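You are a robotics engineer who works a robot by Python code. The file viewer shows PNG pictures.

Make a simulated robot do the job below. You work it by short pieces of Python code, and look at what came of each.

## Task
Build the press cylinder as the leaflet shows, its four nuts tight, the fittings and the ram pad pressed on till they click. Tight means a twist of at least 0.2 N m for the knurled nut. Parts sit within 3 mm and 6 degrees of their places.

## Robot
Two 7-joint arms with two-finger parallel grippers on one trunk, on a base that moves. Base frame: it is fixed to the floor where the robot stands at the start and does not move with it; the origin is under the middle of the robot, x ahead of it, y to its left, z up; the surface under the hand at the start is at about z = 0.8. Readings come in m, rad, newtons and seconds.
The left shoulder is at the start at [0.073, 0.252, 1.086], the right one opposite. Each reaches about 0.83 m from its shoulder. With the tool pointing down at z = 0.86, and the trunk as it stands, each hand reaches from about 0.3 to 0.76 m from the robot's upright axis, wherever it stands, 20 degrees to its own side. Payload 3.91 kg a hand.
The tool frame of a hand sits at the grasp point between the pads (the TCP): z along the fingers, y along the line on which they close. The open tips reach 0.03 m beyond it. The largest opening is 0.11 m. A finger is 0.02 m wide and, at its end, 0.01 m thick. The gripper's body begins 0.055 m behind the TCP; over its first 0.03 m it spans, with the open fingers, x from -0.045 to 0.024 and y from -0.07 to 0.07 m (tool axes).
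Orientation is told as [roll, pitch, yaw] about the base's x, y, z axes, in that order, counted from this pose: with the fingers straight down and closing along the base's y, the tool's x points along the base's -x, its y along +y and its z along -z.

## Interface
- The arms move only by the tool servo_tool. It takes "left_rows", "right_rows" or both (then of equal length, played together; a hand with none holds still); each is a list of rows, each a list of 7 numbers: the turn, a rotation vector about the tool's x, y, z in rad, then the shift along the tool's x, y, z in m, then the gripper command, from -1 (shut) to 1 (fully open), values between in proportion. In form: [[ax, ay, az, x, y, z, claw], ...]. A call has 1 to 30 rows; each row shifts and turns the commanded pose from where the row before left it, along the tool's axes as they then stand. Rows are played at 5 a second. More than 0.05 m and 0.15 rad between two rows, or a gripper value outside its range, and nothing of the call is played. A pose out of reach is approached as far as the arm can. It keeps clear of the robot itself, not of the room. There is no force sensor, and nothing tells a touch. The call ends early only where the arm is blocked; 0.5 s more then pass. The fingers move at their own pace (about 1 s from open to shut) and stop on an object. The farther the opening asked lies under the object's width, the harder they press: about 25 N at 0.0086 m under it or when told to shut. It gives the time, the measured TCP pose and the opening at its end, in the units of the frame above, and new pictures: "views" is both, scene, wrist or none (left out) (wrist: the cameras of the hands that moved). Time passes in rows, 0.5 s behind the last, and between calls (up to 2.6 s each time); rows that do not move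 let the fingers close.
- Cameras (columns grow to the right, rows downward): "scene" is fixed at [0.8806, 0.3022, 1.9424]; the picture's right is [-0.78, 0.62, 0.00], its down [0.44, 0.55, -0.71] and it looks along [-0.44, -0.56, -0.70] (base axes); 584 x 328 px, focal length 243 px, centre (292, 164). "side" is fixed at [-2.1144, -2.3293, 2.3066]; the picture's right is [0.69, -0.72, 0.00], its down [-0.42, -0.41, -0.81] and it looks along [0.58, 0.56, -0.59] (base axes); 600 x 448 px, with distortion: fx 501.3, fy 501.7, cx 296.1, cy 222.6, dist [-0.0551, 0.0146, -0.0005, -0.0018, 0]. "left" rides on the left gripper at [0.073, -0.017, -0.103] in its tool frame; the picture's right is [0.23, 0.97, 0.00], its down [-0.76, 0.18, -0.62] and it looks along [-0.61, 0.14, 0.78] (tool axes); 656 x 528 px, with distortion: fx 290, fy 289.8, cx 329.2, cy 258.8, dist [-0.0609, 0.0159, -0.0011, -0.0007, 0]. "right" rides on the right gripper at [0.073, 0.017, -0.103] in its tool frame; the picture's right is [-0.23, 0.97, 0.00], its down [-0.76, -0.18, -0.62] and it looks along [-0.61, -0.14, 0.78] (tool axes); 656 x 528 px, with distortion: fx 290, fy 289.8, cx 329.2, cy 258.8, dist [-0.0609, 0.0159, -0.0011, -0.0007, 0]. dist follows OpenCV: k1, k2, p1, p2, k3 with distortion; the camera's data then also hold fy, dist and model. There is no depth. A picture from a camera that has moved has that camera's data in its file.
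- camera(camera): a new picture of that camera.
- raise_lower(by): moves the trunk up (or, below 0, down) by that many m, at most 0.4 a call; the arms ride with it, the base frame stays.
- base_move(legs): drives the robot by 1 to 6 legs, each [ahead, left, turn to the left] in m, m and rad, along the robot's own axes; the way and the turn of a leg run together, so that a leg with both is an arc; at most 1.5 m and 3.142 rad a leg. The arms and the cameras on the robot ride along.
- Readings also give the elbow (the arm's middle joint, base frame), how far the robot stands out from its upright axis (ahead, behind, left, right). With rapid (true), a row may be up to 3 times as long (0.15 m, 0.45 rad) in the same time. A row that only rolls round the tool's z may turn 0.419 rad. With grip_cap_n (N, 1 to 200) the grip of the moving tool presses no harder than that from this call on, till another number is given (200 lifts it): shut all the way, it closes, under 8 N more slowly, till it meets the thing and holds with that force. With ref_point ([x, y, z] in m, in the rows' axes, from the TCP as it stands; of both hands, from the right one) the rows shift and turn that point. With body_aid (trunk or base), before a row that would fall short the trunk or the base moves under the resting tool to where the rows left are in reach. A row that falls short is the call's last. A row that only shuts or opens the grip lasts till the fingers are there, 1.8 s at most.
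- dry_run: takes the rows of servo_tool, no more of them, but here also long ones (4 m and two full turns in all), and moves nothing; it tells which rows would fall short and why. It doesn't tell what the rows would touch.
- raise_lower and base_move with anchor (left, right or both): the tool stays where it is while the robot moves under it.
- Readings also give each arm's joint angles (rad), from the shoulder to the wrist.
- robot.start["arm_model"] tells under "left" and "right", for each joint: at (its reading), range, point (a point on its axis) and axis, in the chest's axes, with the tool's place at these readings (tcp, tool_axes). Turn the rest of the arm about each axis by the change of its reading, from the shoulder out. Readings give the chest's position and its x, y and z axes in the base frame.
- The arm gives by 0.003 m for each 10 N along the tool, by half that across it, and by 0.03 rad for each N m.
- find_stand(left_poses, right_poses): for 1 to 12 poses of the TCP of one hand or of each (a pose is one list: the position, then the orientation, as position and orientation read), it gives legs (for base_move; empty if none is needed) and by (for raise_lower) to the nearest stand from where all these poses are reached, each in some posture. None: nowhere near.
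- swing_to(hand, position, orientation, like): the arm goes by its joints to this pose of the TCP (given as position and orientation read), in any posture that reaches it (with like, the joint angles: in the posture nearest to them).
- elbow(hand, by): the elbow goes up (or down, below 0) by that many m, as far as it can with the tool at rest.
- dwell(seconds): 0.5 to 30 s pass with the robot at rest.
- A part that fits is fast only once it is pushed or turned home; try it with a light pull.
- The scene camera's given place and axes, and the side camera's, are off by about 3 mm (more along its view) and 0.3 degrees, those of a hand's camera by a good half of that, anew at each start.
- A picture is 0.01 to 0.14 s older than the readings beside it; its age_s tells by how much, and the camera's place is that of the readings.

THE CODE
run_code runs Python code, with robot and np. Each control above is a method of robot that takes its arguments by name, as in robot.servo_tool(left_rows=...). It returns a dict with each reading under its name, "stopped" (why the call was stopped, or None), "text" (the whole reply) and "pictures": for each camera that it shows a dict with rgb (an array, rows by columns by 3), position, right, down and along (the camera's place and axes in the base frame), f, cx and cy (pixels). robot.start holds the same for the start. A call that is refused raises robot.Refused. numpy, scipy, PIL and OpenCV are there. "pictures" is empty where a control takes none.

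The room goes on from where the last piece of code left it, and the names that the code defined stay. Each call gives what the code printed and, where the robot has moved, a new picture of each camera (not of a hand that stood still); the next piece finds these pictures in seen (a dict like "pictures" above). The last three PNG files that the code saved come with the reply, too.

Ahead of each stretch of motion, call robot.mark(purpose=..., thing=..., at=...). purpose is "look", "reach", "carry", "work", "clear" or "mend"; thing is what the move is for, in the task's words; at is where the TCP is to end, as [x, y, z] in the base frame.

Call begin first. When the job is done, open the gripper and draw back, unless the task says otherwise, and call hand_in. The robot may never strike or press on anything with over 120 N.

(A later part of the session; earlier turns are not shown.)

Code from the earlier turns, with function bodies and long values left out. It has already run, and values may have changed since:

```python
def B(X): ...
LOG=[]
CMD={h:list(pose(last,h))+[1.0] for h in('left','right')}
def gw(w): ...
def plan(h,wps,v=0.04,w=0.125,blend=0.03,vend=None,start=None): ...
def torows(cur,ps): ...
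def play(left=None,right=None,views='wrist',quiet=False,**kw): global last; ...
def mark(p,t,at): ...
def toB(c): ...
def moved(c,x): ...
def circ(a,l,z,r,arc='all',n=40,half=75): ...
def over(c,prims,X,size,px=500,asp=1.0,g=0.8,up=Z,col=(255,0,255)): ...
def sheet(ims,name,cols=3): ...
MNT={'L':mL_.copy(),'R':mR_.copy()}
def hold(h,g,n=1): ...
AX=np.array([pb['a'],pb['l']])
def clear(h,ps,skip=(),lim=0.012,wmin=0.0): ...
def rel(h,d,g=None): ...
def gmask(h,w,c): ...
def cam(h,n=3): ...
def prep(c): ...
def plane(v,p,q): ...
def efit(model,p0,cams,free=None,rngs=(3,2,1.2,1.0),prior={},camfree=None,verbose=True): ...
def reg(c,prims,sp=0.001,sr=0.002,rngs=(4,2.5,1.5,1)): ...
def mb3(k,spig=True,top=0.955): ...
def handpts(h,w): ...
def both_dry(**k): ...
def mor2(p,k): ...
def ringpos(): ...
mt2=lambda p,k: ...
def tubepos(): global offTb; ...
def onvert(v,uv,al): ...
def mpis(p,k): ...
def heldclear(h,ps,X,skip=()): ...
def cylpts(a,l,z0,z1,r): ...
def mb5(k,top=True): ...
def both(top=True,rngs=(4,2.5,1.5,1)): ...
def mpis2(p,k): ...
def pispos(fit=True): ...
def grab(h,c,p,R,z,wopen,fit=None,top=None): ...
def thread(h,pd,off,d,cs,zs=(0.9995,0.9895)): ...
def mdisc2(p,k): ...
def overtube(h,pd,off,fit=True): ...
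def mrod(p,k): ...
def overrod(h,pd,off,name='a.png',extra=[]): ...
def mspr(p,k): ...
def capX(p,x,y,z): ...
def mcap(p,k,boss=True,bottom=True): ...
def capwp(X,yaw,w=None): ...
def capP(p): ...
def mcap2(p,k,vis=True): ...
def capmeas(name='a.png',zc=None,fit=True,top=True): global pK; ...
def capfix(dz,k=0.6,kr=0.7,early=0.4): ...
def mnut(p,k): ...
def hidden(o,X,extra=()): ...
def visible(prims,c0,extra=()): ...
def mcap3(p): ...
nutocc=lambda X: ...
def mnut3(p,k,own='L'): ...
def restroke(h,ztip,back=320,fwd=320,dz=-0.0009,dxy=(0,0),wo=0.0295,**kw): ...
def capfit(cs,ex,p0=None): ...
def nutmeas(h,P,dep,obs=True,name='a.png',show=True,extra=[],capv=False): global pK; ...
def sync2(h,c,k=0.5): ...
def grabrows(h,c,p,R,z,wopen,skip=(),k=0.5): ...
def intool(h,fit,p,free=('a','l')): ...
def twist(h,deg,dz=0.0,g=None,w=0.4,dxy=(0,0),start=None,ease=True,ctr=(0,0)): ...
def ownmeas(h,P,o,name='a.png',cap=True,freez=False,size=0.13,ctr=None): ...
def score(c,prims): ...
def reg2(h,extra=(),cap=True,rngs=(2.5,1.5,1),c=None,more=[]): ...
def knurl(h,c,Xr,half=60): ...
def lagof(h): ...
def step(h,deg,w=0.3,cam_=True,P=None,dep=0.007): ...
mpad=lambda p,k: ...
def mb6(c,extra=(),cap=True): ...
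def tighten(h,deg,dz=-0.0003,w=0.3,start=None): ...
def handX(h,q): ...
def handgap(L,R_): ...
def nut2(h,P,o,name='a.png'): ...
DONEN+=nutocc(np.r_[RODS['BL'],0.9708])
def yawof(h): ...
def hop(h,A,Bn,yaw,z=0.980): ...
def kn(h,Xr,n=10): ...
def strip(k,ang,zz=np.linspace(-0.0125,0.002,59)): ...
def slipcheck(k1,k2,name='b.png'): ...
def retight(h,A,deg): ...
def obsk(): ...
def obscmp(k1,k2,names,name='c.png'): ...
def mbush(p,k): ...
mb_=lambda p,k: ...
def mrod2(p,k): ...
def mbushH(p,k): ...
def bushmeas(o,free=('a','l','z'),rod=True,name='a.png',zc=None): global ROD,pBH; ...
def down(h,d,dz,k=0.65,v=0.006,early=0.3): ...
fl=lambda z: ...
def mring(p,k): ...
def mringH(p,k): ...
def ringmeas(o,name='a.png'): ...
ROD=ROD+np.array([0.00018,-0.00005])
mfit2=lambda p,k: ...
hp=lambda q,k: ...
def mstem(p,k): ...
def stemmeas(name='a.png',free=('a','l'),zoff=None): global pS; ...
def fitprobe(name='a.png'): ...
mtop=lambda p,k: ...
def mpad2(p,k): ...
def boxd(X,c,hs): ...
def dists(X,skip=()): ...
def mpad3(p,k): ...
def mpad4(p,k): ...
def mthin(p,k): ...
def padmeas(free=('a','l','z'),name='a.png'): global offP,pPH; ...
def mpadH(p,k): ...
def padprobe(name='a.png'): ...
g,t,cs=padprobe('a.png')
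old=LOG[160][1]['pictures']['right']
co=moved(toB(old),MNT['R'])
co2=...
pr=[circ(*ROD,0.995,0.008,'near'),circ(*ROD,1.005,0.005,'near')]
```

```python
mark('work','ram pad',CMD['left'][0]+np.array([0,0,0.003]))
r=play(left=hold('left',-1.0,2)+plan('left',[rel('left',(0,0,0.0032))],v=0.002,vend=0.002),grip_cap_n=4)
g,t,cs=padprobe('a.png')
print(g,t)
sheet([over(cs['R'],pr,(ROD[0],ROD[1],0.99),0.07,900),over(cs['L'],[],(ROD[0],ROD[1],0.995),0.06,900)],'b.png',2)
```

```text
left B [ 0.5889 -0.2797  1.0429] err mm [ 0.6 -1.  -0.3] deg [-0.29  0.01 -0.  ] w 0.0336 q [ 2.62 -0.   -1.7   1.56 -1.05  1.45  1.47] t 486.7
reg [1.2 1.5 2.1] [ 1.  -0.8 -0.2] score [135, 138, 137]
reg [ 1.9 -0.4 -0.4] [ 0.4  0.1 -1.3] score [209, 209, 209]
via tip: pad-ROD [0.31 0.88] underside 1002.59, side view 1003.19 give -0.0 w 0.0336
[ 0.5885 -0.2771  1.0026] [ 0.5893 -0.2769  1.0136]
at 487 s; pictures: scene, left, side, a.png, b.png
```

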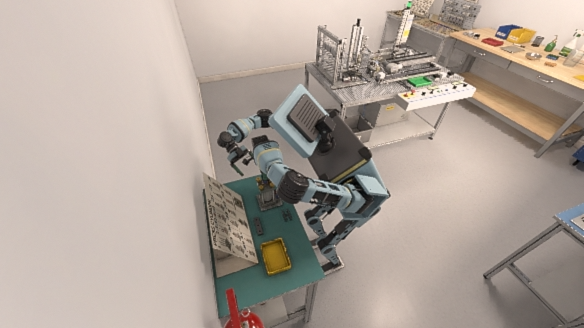

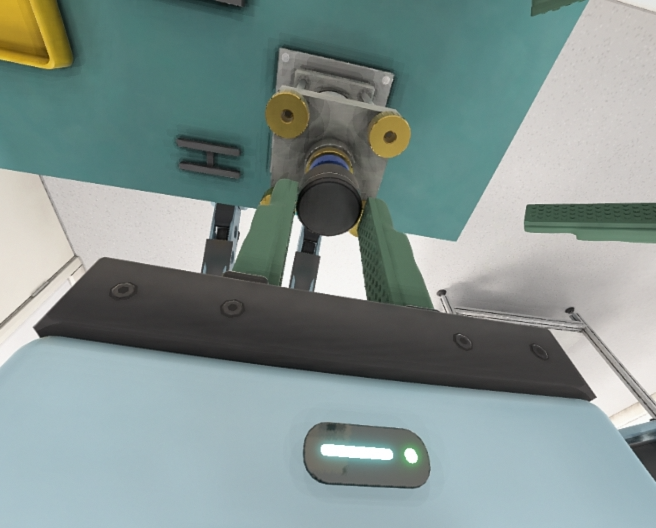

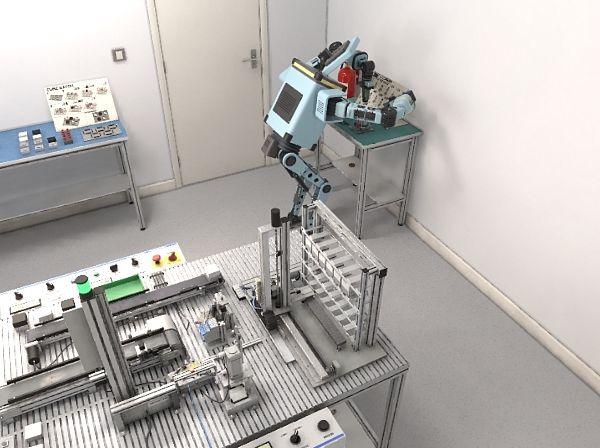

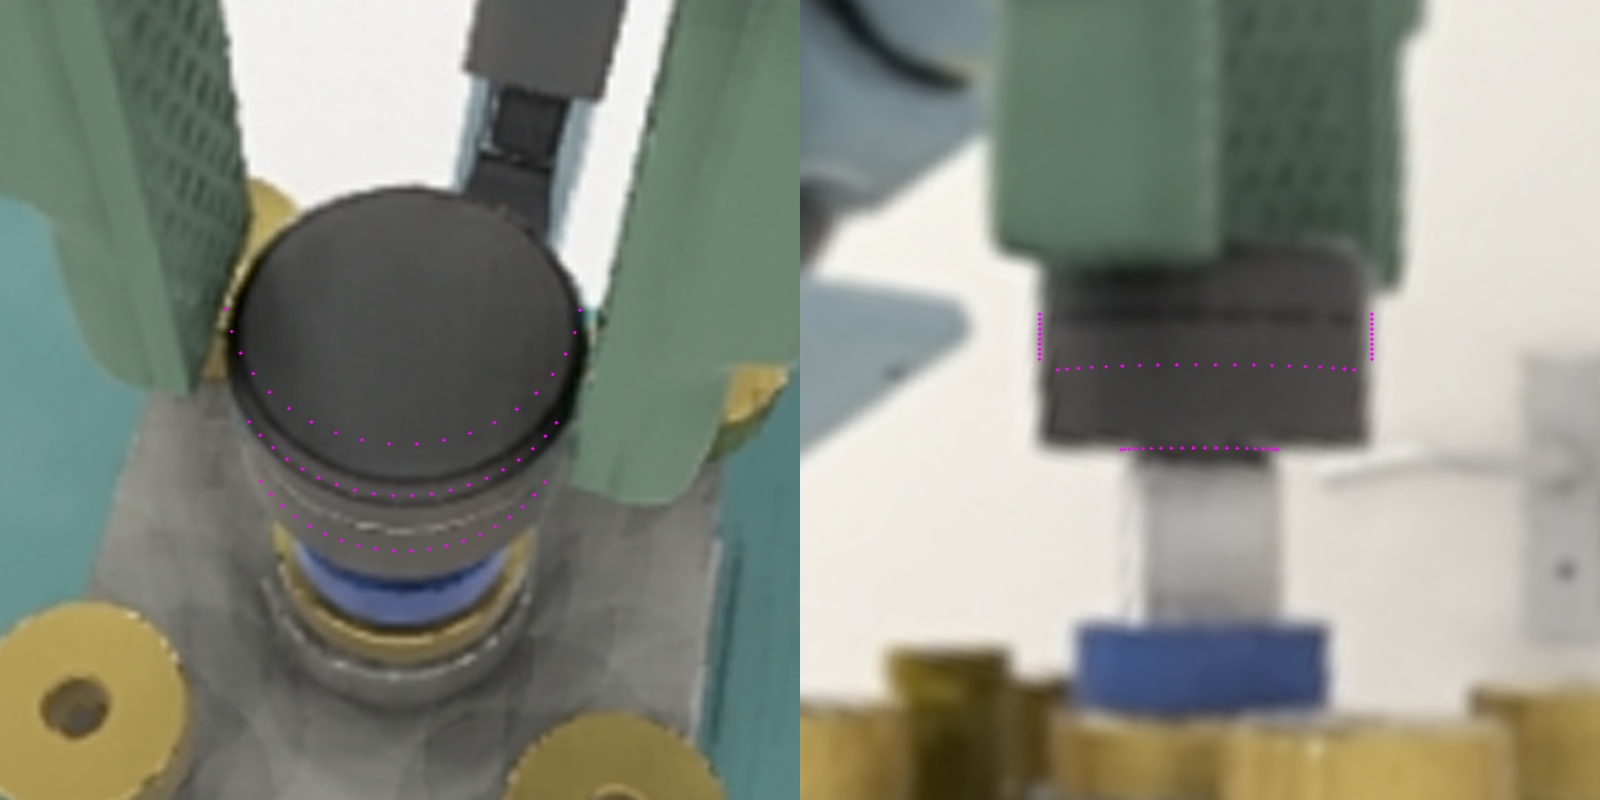

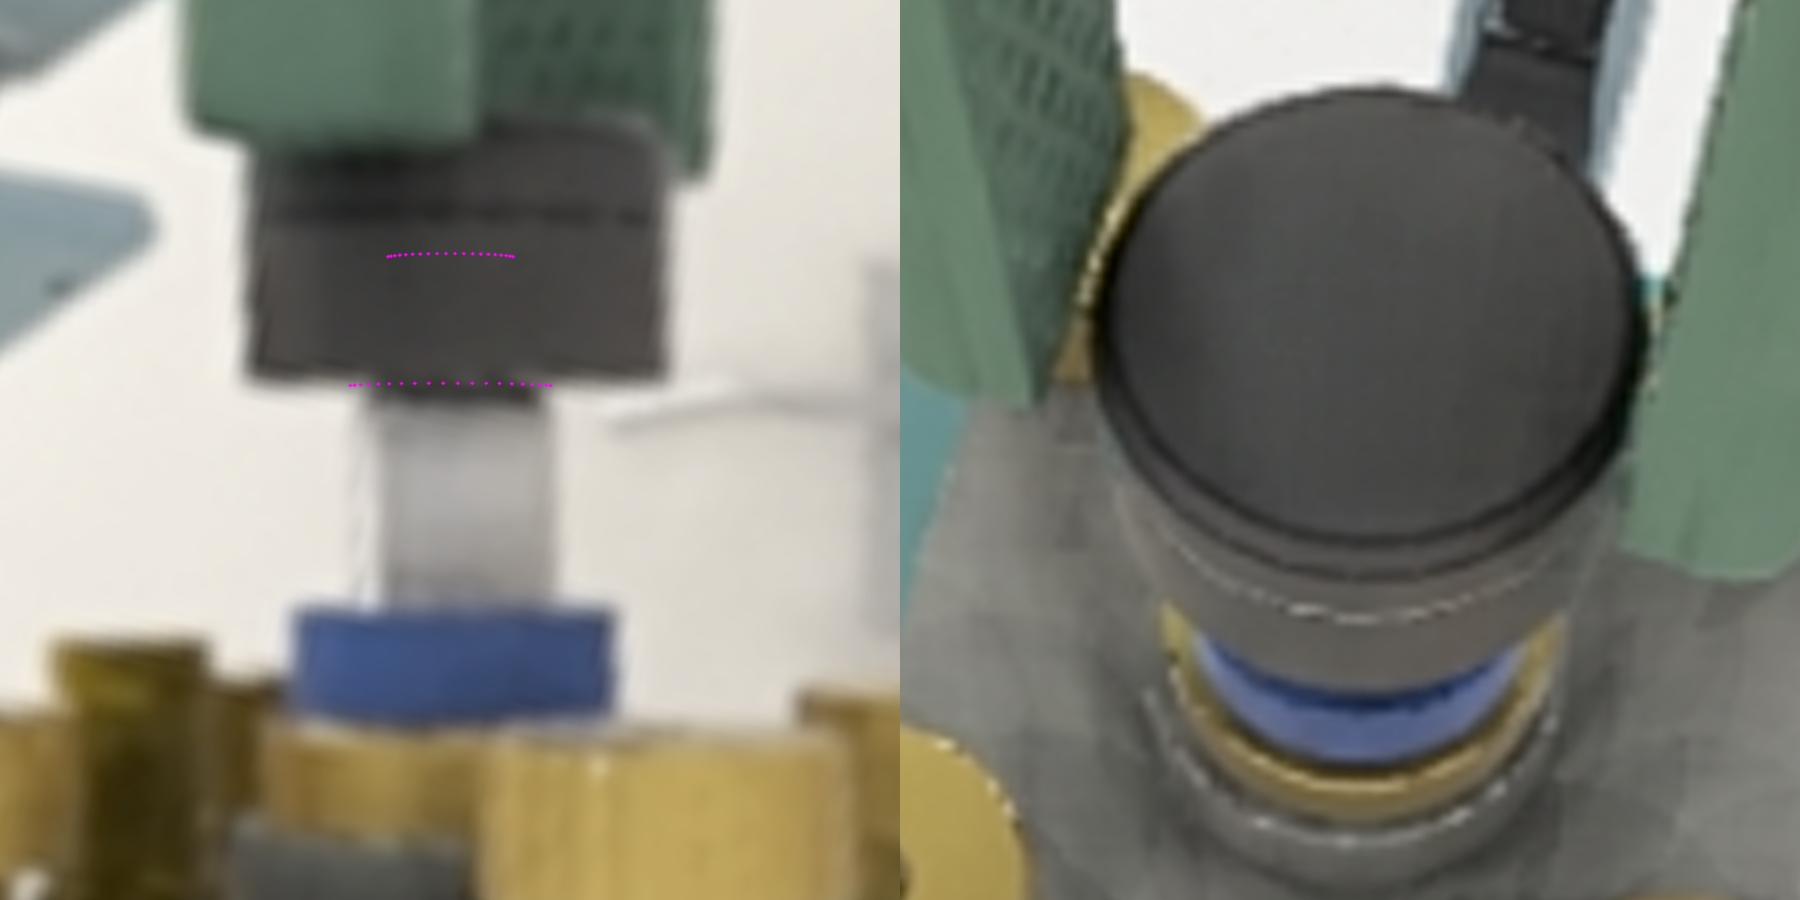

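```python
op=[[CMD['left'][0],CMD['left'][1],gw(0.046)]]
pL=plan('left',[rel('left',(0,0,0.035),gw(0.065)),rel('left',(-0.06,0.11,0.085),1.0)],v=0.035,start=op[0])
pR=plan('right',[rel('right',(-0.01,-0.06,0.02),1.0)],v=0.018)
print(len(pL),len(pR))
print(robot.dry_run(left_rows=torows(CMD['left'],op+pL))['text'][:600])
print(robot.dry_run(right_rows=torows(CMD['right'],pR))['text'][:600])
```

```text
7 6
left hand would fall short: row 6, 7, 8 (row 6: the arm would meet the robot's body; short by 0.016 m and 0.0 rad; the last pose is in reach with the trunk moved by 0.05 m; with body_aid the robot looks for a place from which the rows are in reach)
every row is in reach
at 487 s; pictures: scene, side
```

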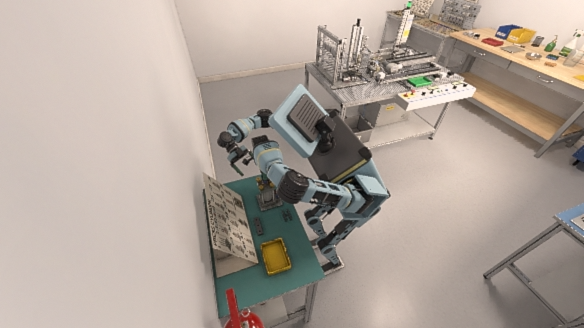

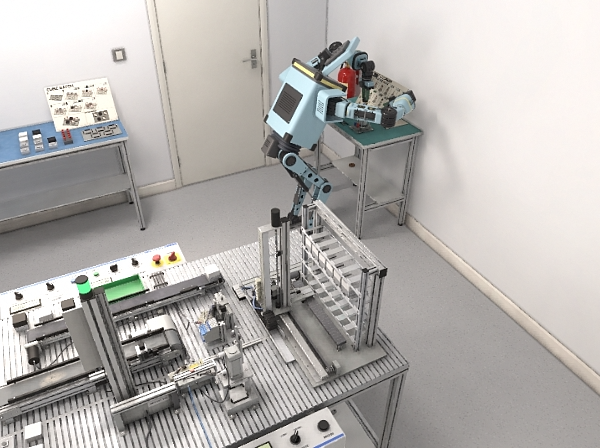

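```python
for d in [(0,0.13,0.07),(0.0,0.15,0.06),(-0.02,0.15,0.055),(0.01,0.13,0.08)]:
    pL=plan('left',[rel('left',(0,0,0.035),gw(0.065)),rel('left',d,1.0)],v=0.035,start=op[0])
    print(d,len(pL),robot.dry_run(left_rows=torows(CMD['left'],op+pL))['text'][:200]);clear('left',op+pL,lim=0.05)
clear('right',pR,lim=0.08)
```

```text
(0, 0.13, 0.07) 7 every row is in reach
near: {'fing-pisIn': 18.6, 'fing-pisTop': 6.1, 'fing-nFL': 43.3, 'fing-nBR': 42.7, 'fing-nFR': 42.9, 'fing-nBL': 42.4, 'fing-bushIn': 44.6, 'fing-ringIn': 36.1, 'fing-fYin': 41.2}
(0.0, 0.15, 0.06) 8 every row is in reach
near: {'fing-pisIn': 18.6, 'fing-pisTop': 6.1, 'fing-nFL': 43.3, 'fing-nBR': 42.7, 'fing-nFR': 42.9, 'fing-nBL': 42.4, 'fing-bushIn': 44.6, 'fing-ringIn': 36.1, 'fing-fYin': 41.2}
(-0.02, 0.15, 0.055) 8 every row is in reach
near: {'fing-pisIn': 18.6, 'fing-pisTop': 6.1, 'fing-nFL': 43.3, 'fing-nBR': 42.7, 'fing-nFR': 42.9, 'fing-nBL': 42.4, 'fing-bushIn': 44.6, 'fing-ringIn': 36.1, 'fing-fYin': 41.2}
(0.01, 0.13, 0.08) 7 every row is in reach
near: {'fing-pisIn': 18.6, 'fing-pisTop': 6.1, 'fing-nFL': 43.3, 'fing-nBR': 42.7, 'fing-nFR': 42.9, 'fing-nBL': 42.4, 'fing-bushIn': 44.6, 'fing-ringIn': 36.1, 'fing-fYin': 41.2}
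near: {'fing-rod1-1': 78.9, 'fing-nBR': 67.9, 'fing-capIn': 76.6}
at 487 s; pictures: scene, side
```

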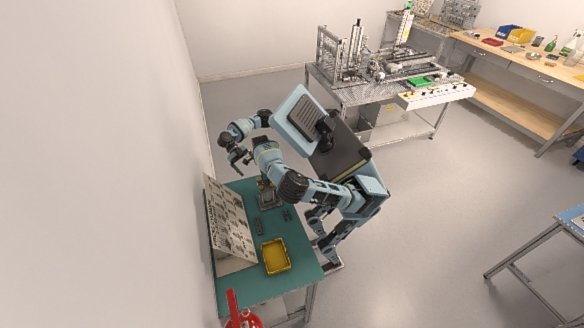

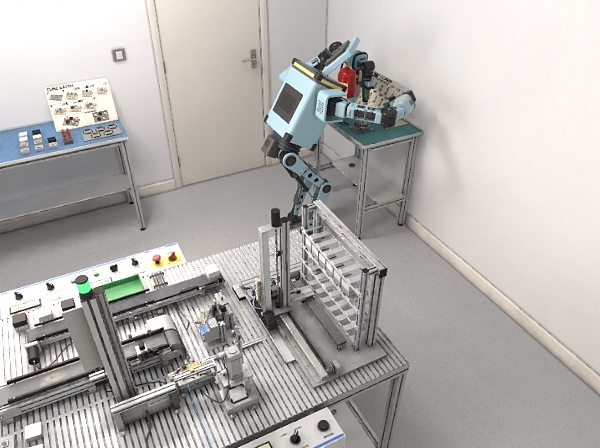

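```python
pL=plan('left',[rel('left',(0,0,0.035),gw(0.065)),rel('left',(-0.02,0.15,0.06),1.0)],v=0.035,start=op[0])
mark('clear','ram pad',pL[-1][0])
r=play(left=op,views='none')
if r['left_grip_width']>0.040:
    r=play(left=pL,right=pR,views='both',grip_cap_n=200)
```

```text
left B [ 0.589  -0.2797  1.0431] err mm [ 0.7 -1.  -0.1] deg [-0.4   0.07 -0.06] w 0.0462 q [ 2.62 -0.   -1.7   1.56 -1.05  1.45  1.47] t 487.3
left B [ 0.5683 -0.1281  1.1029] err mm [-0.   0.5 -0.3] deg [-0.47 -0.21 -0.  ] w 0.1075 q [ 2.71  0.45 -1.62  1.92 -0.98  1.58  1.43] t 489.3
right B [ 0.6421 -0.4651  1.0148] err mm [ 0.1 -0.5 -1.2] deg [ 0.29  0.15 -0.14] w 0.1094 q [ 2.01  1.03 -1.37  1.52  2.54 -1.7  -1.51] t 489.3
at 489 s; pictures: scene, right, left, side
```

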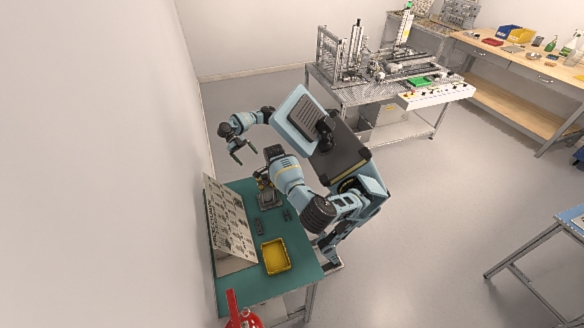

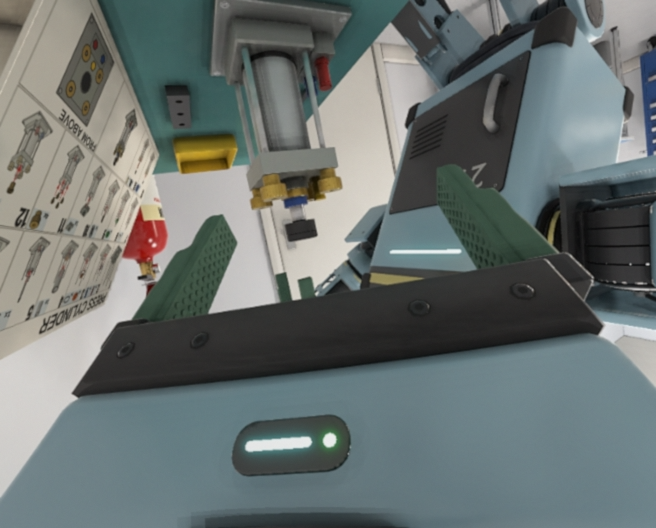

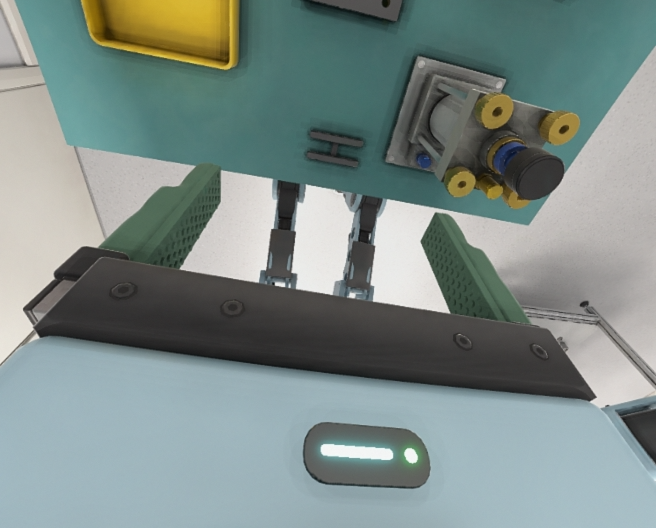

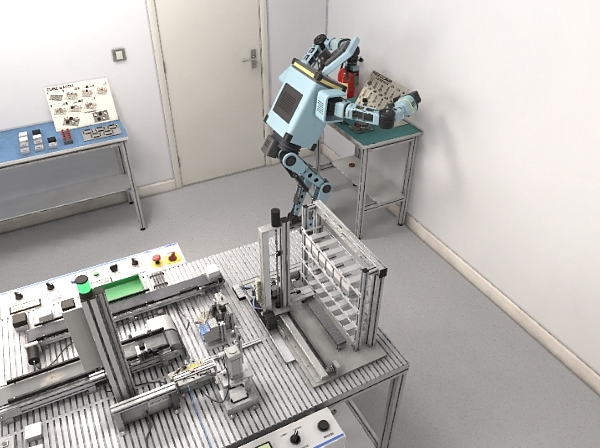

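```python
cR_=reg2('right',DONEN+[(ROD[0],ROD[1],0.0175,0.995,1.016)]);cL_=cam('left')
pr=[circ(*ROD,0.995,0.0166,'near',half=70),circ(*ROD,0.9775,0.0125,'near',half=70)]
sheet([over(cR_,pr,(AX[0]-0.01,AX[1],0.915),0.26,900),over(cL_,[],(AX[0]-0.01,AX[1],0.93),0.2,900,up=np.array([1.,0,0]))],'a.png',2)
sheet([over(cR_,[],(0.75,-0.18,0.93),0.42,1200)],'b.png',1)
```

```text
reg [ 1.5 -0.7 -1.8] [-0.3  2.3 -2. ] score [238, 238, 239]
at 489 s; pictures: a.png, b.png
```

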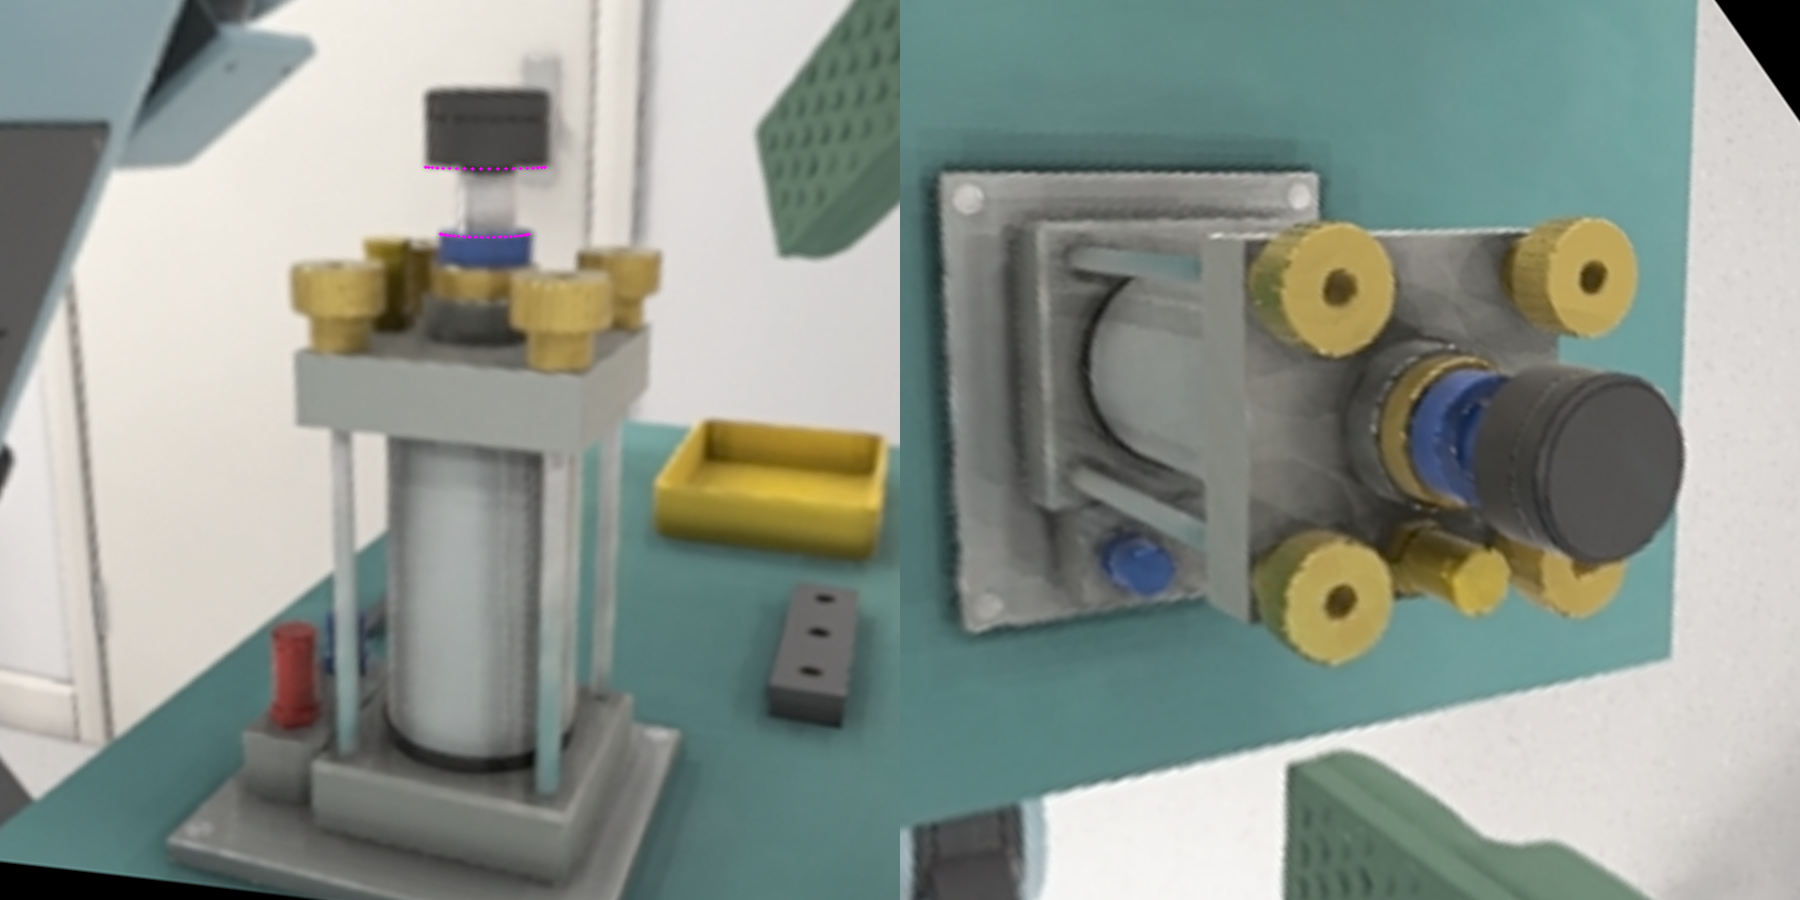

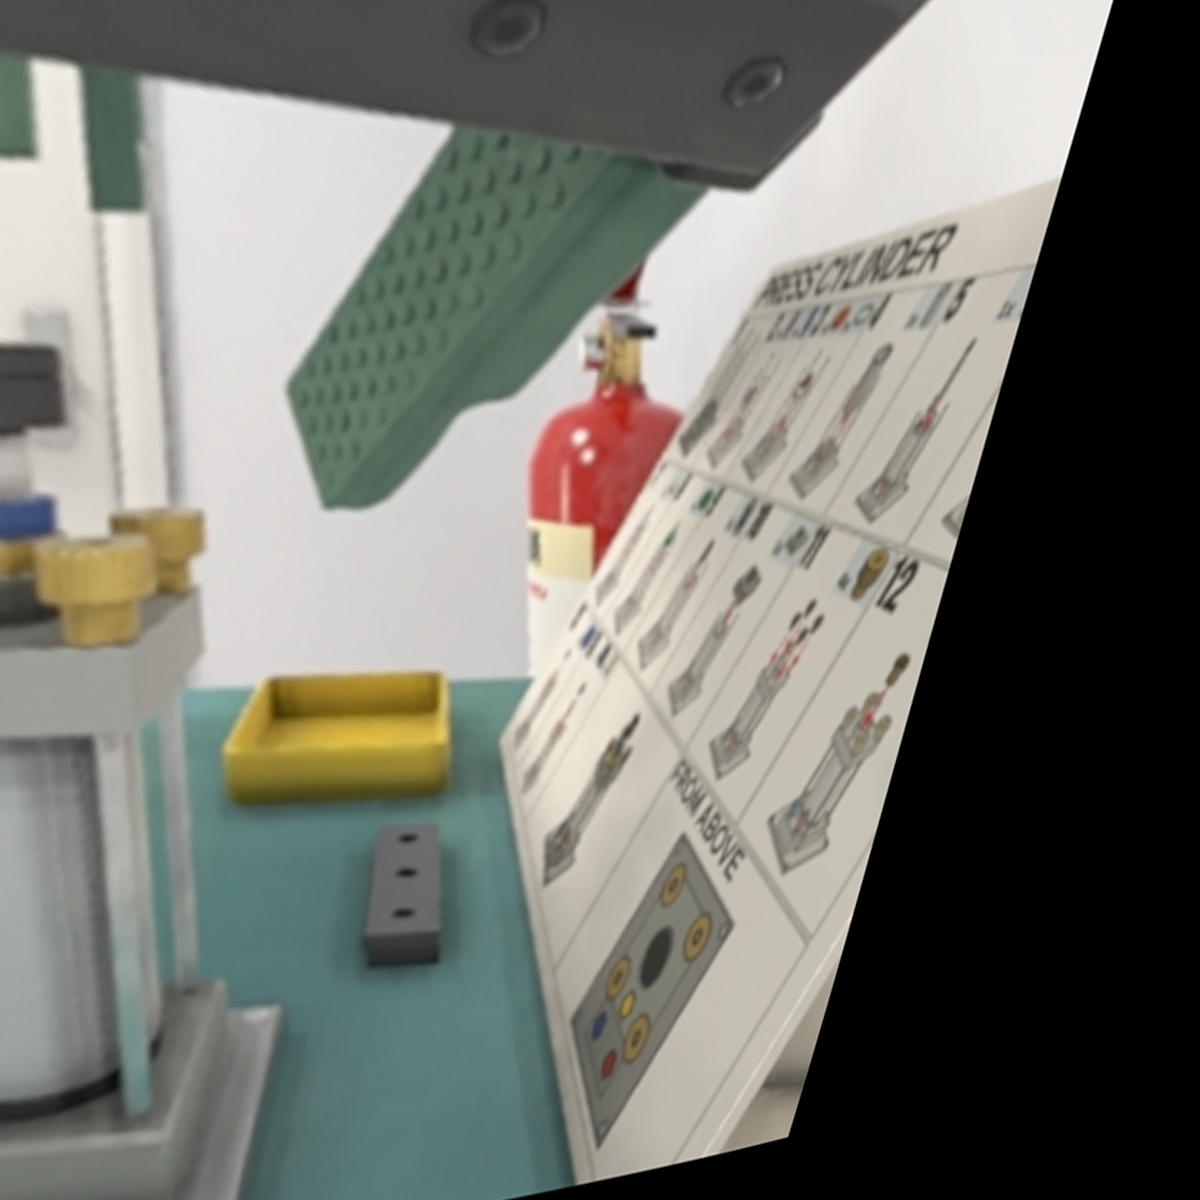

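Request:
hand_in()

```text
Handed in.
```

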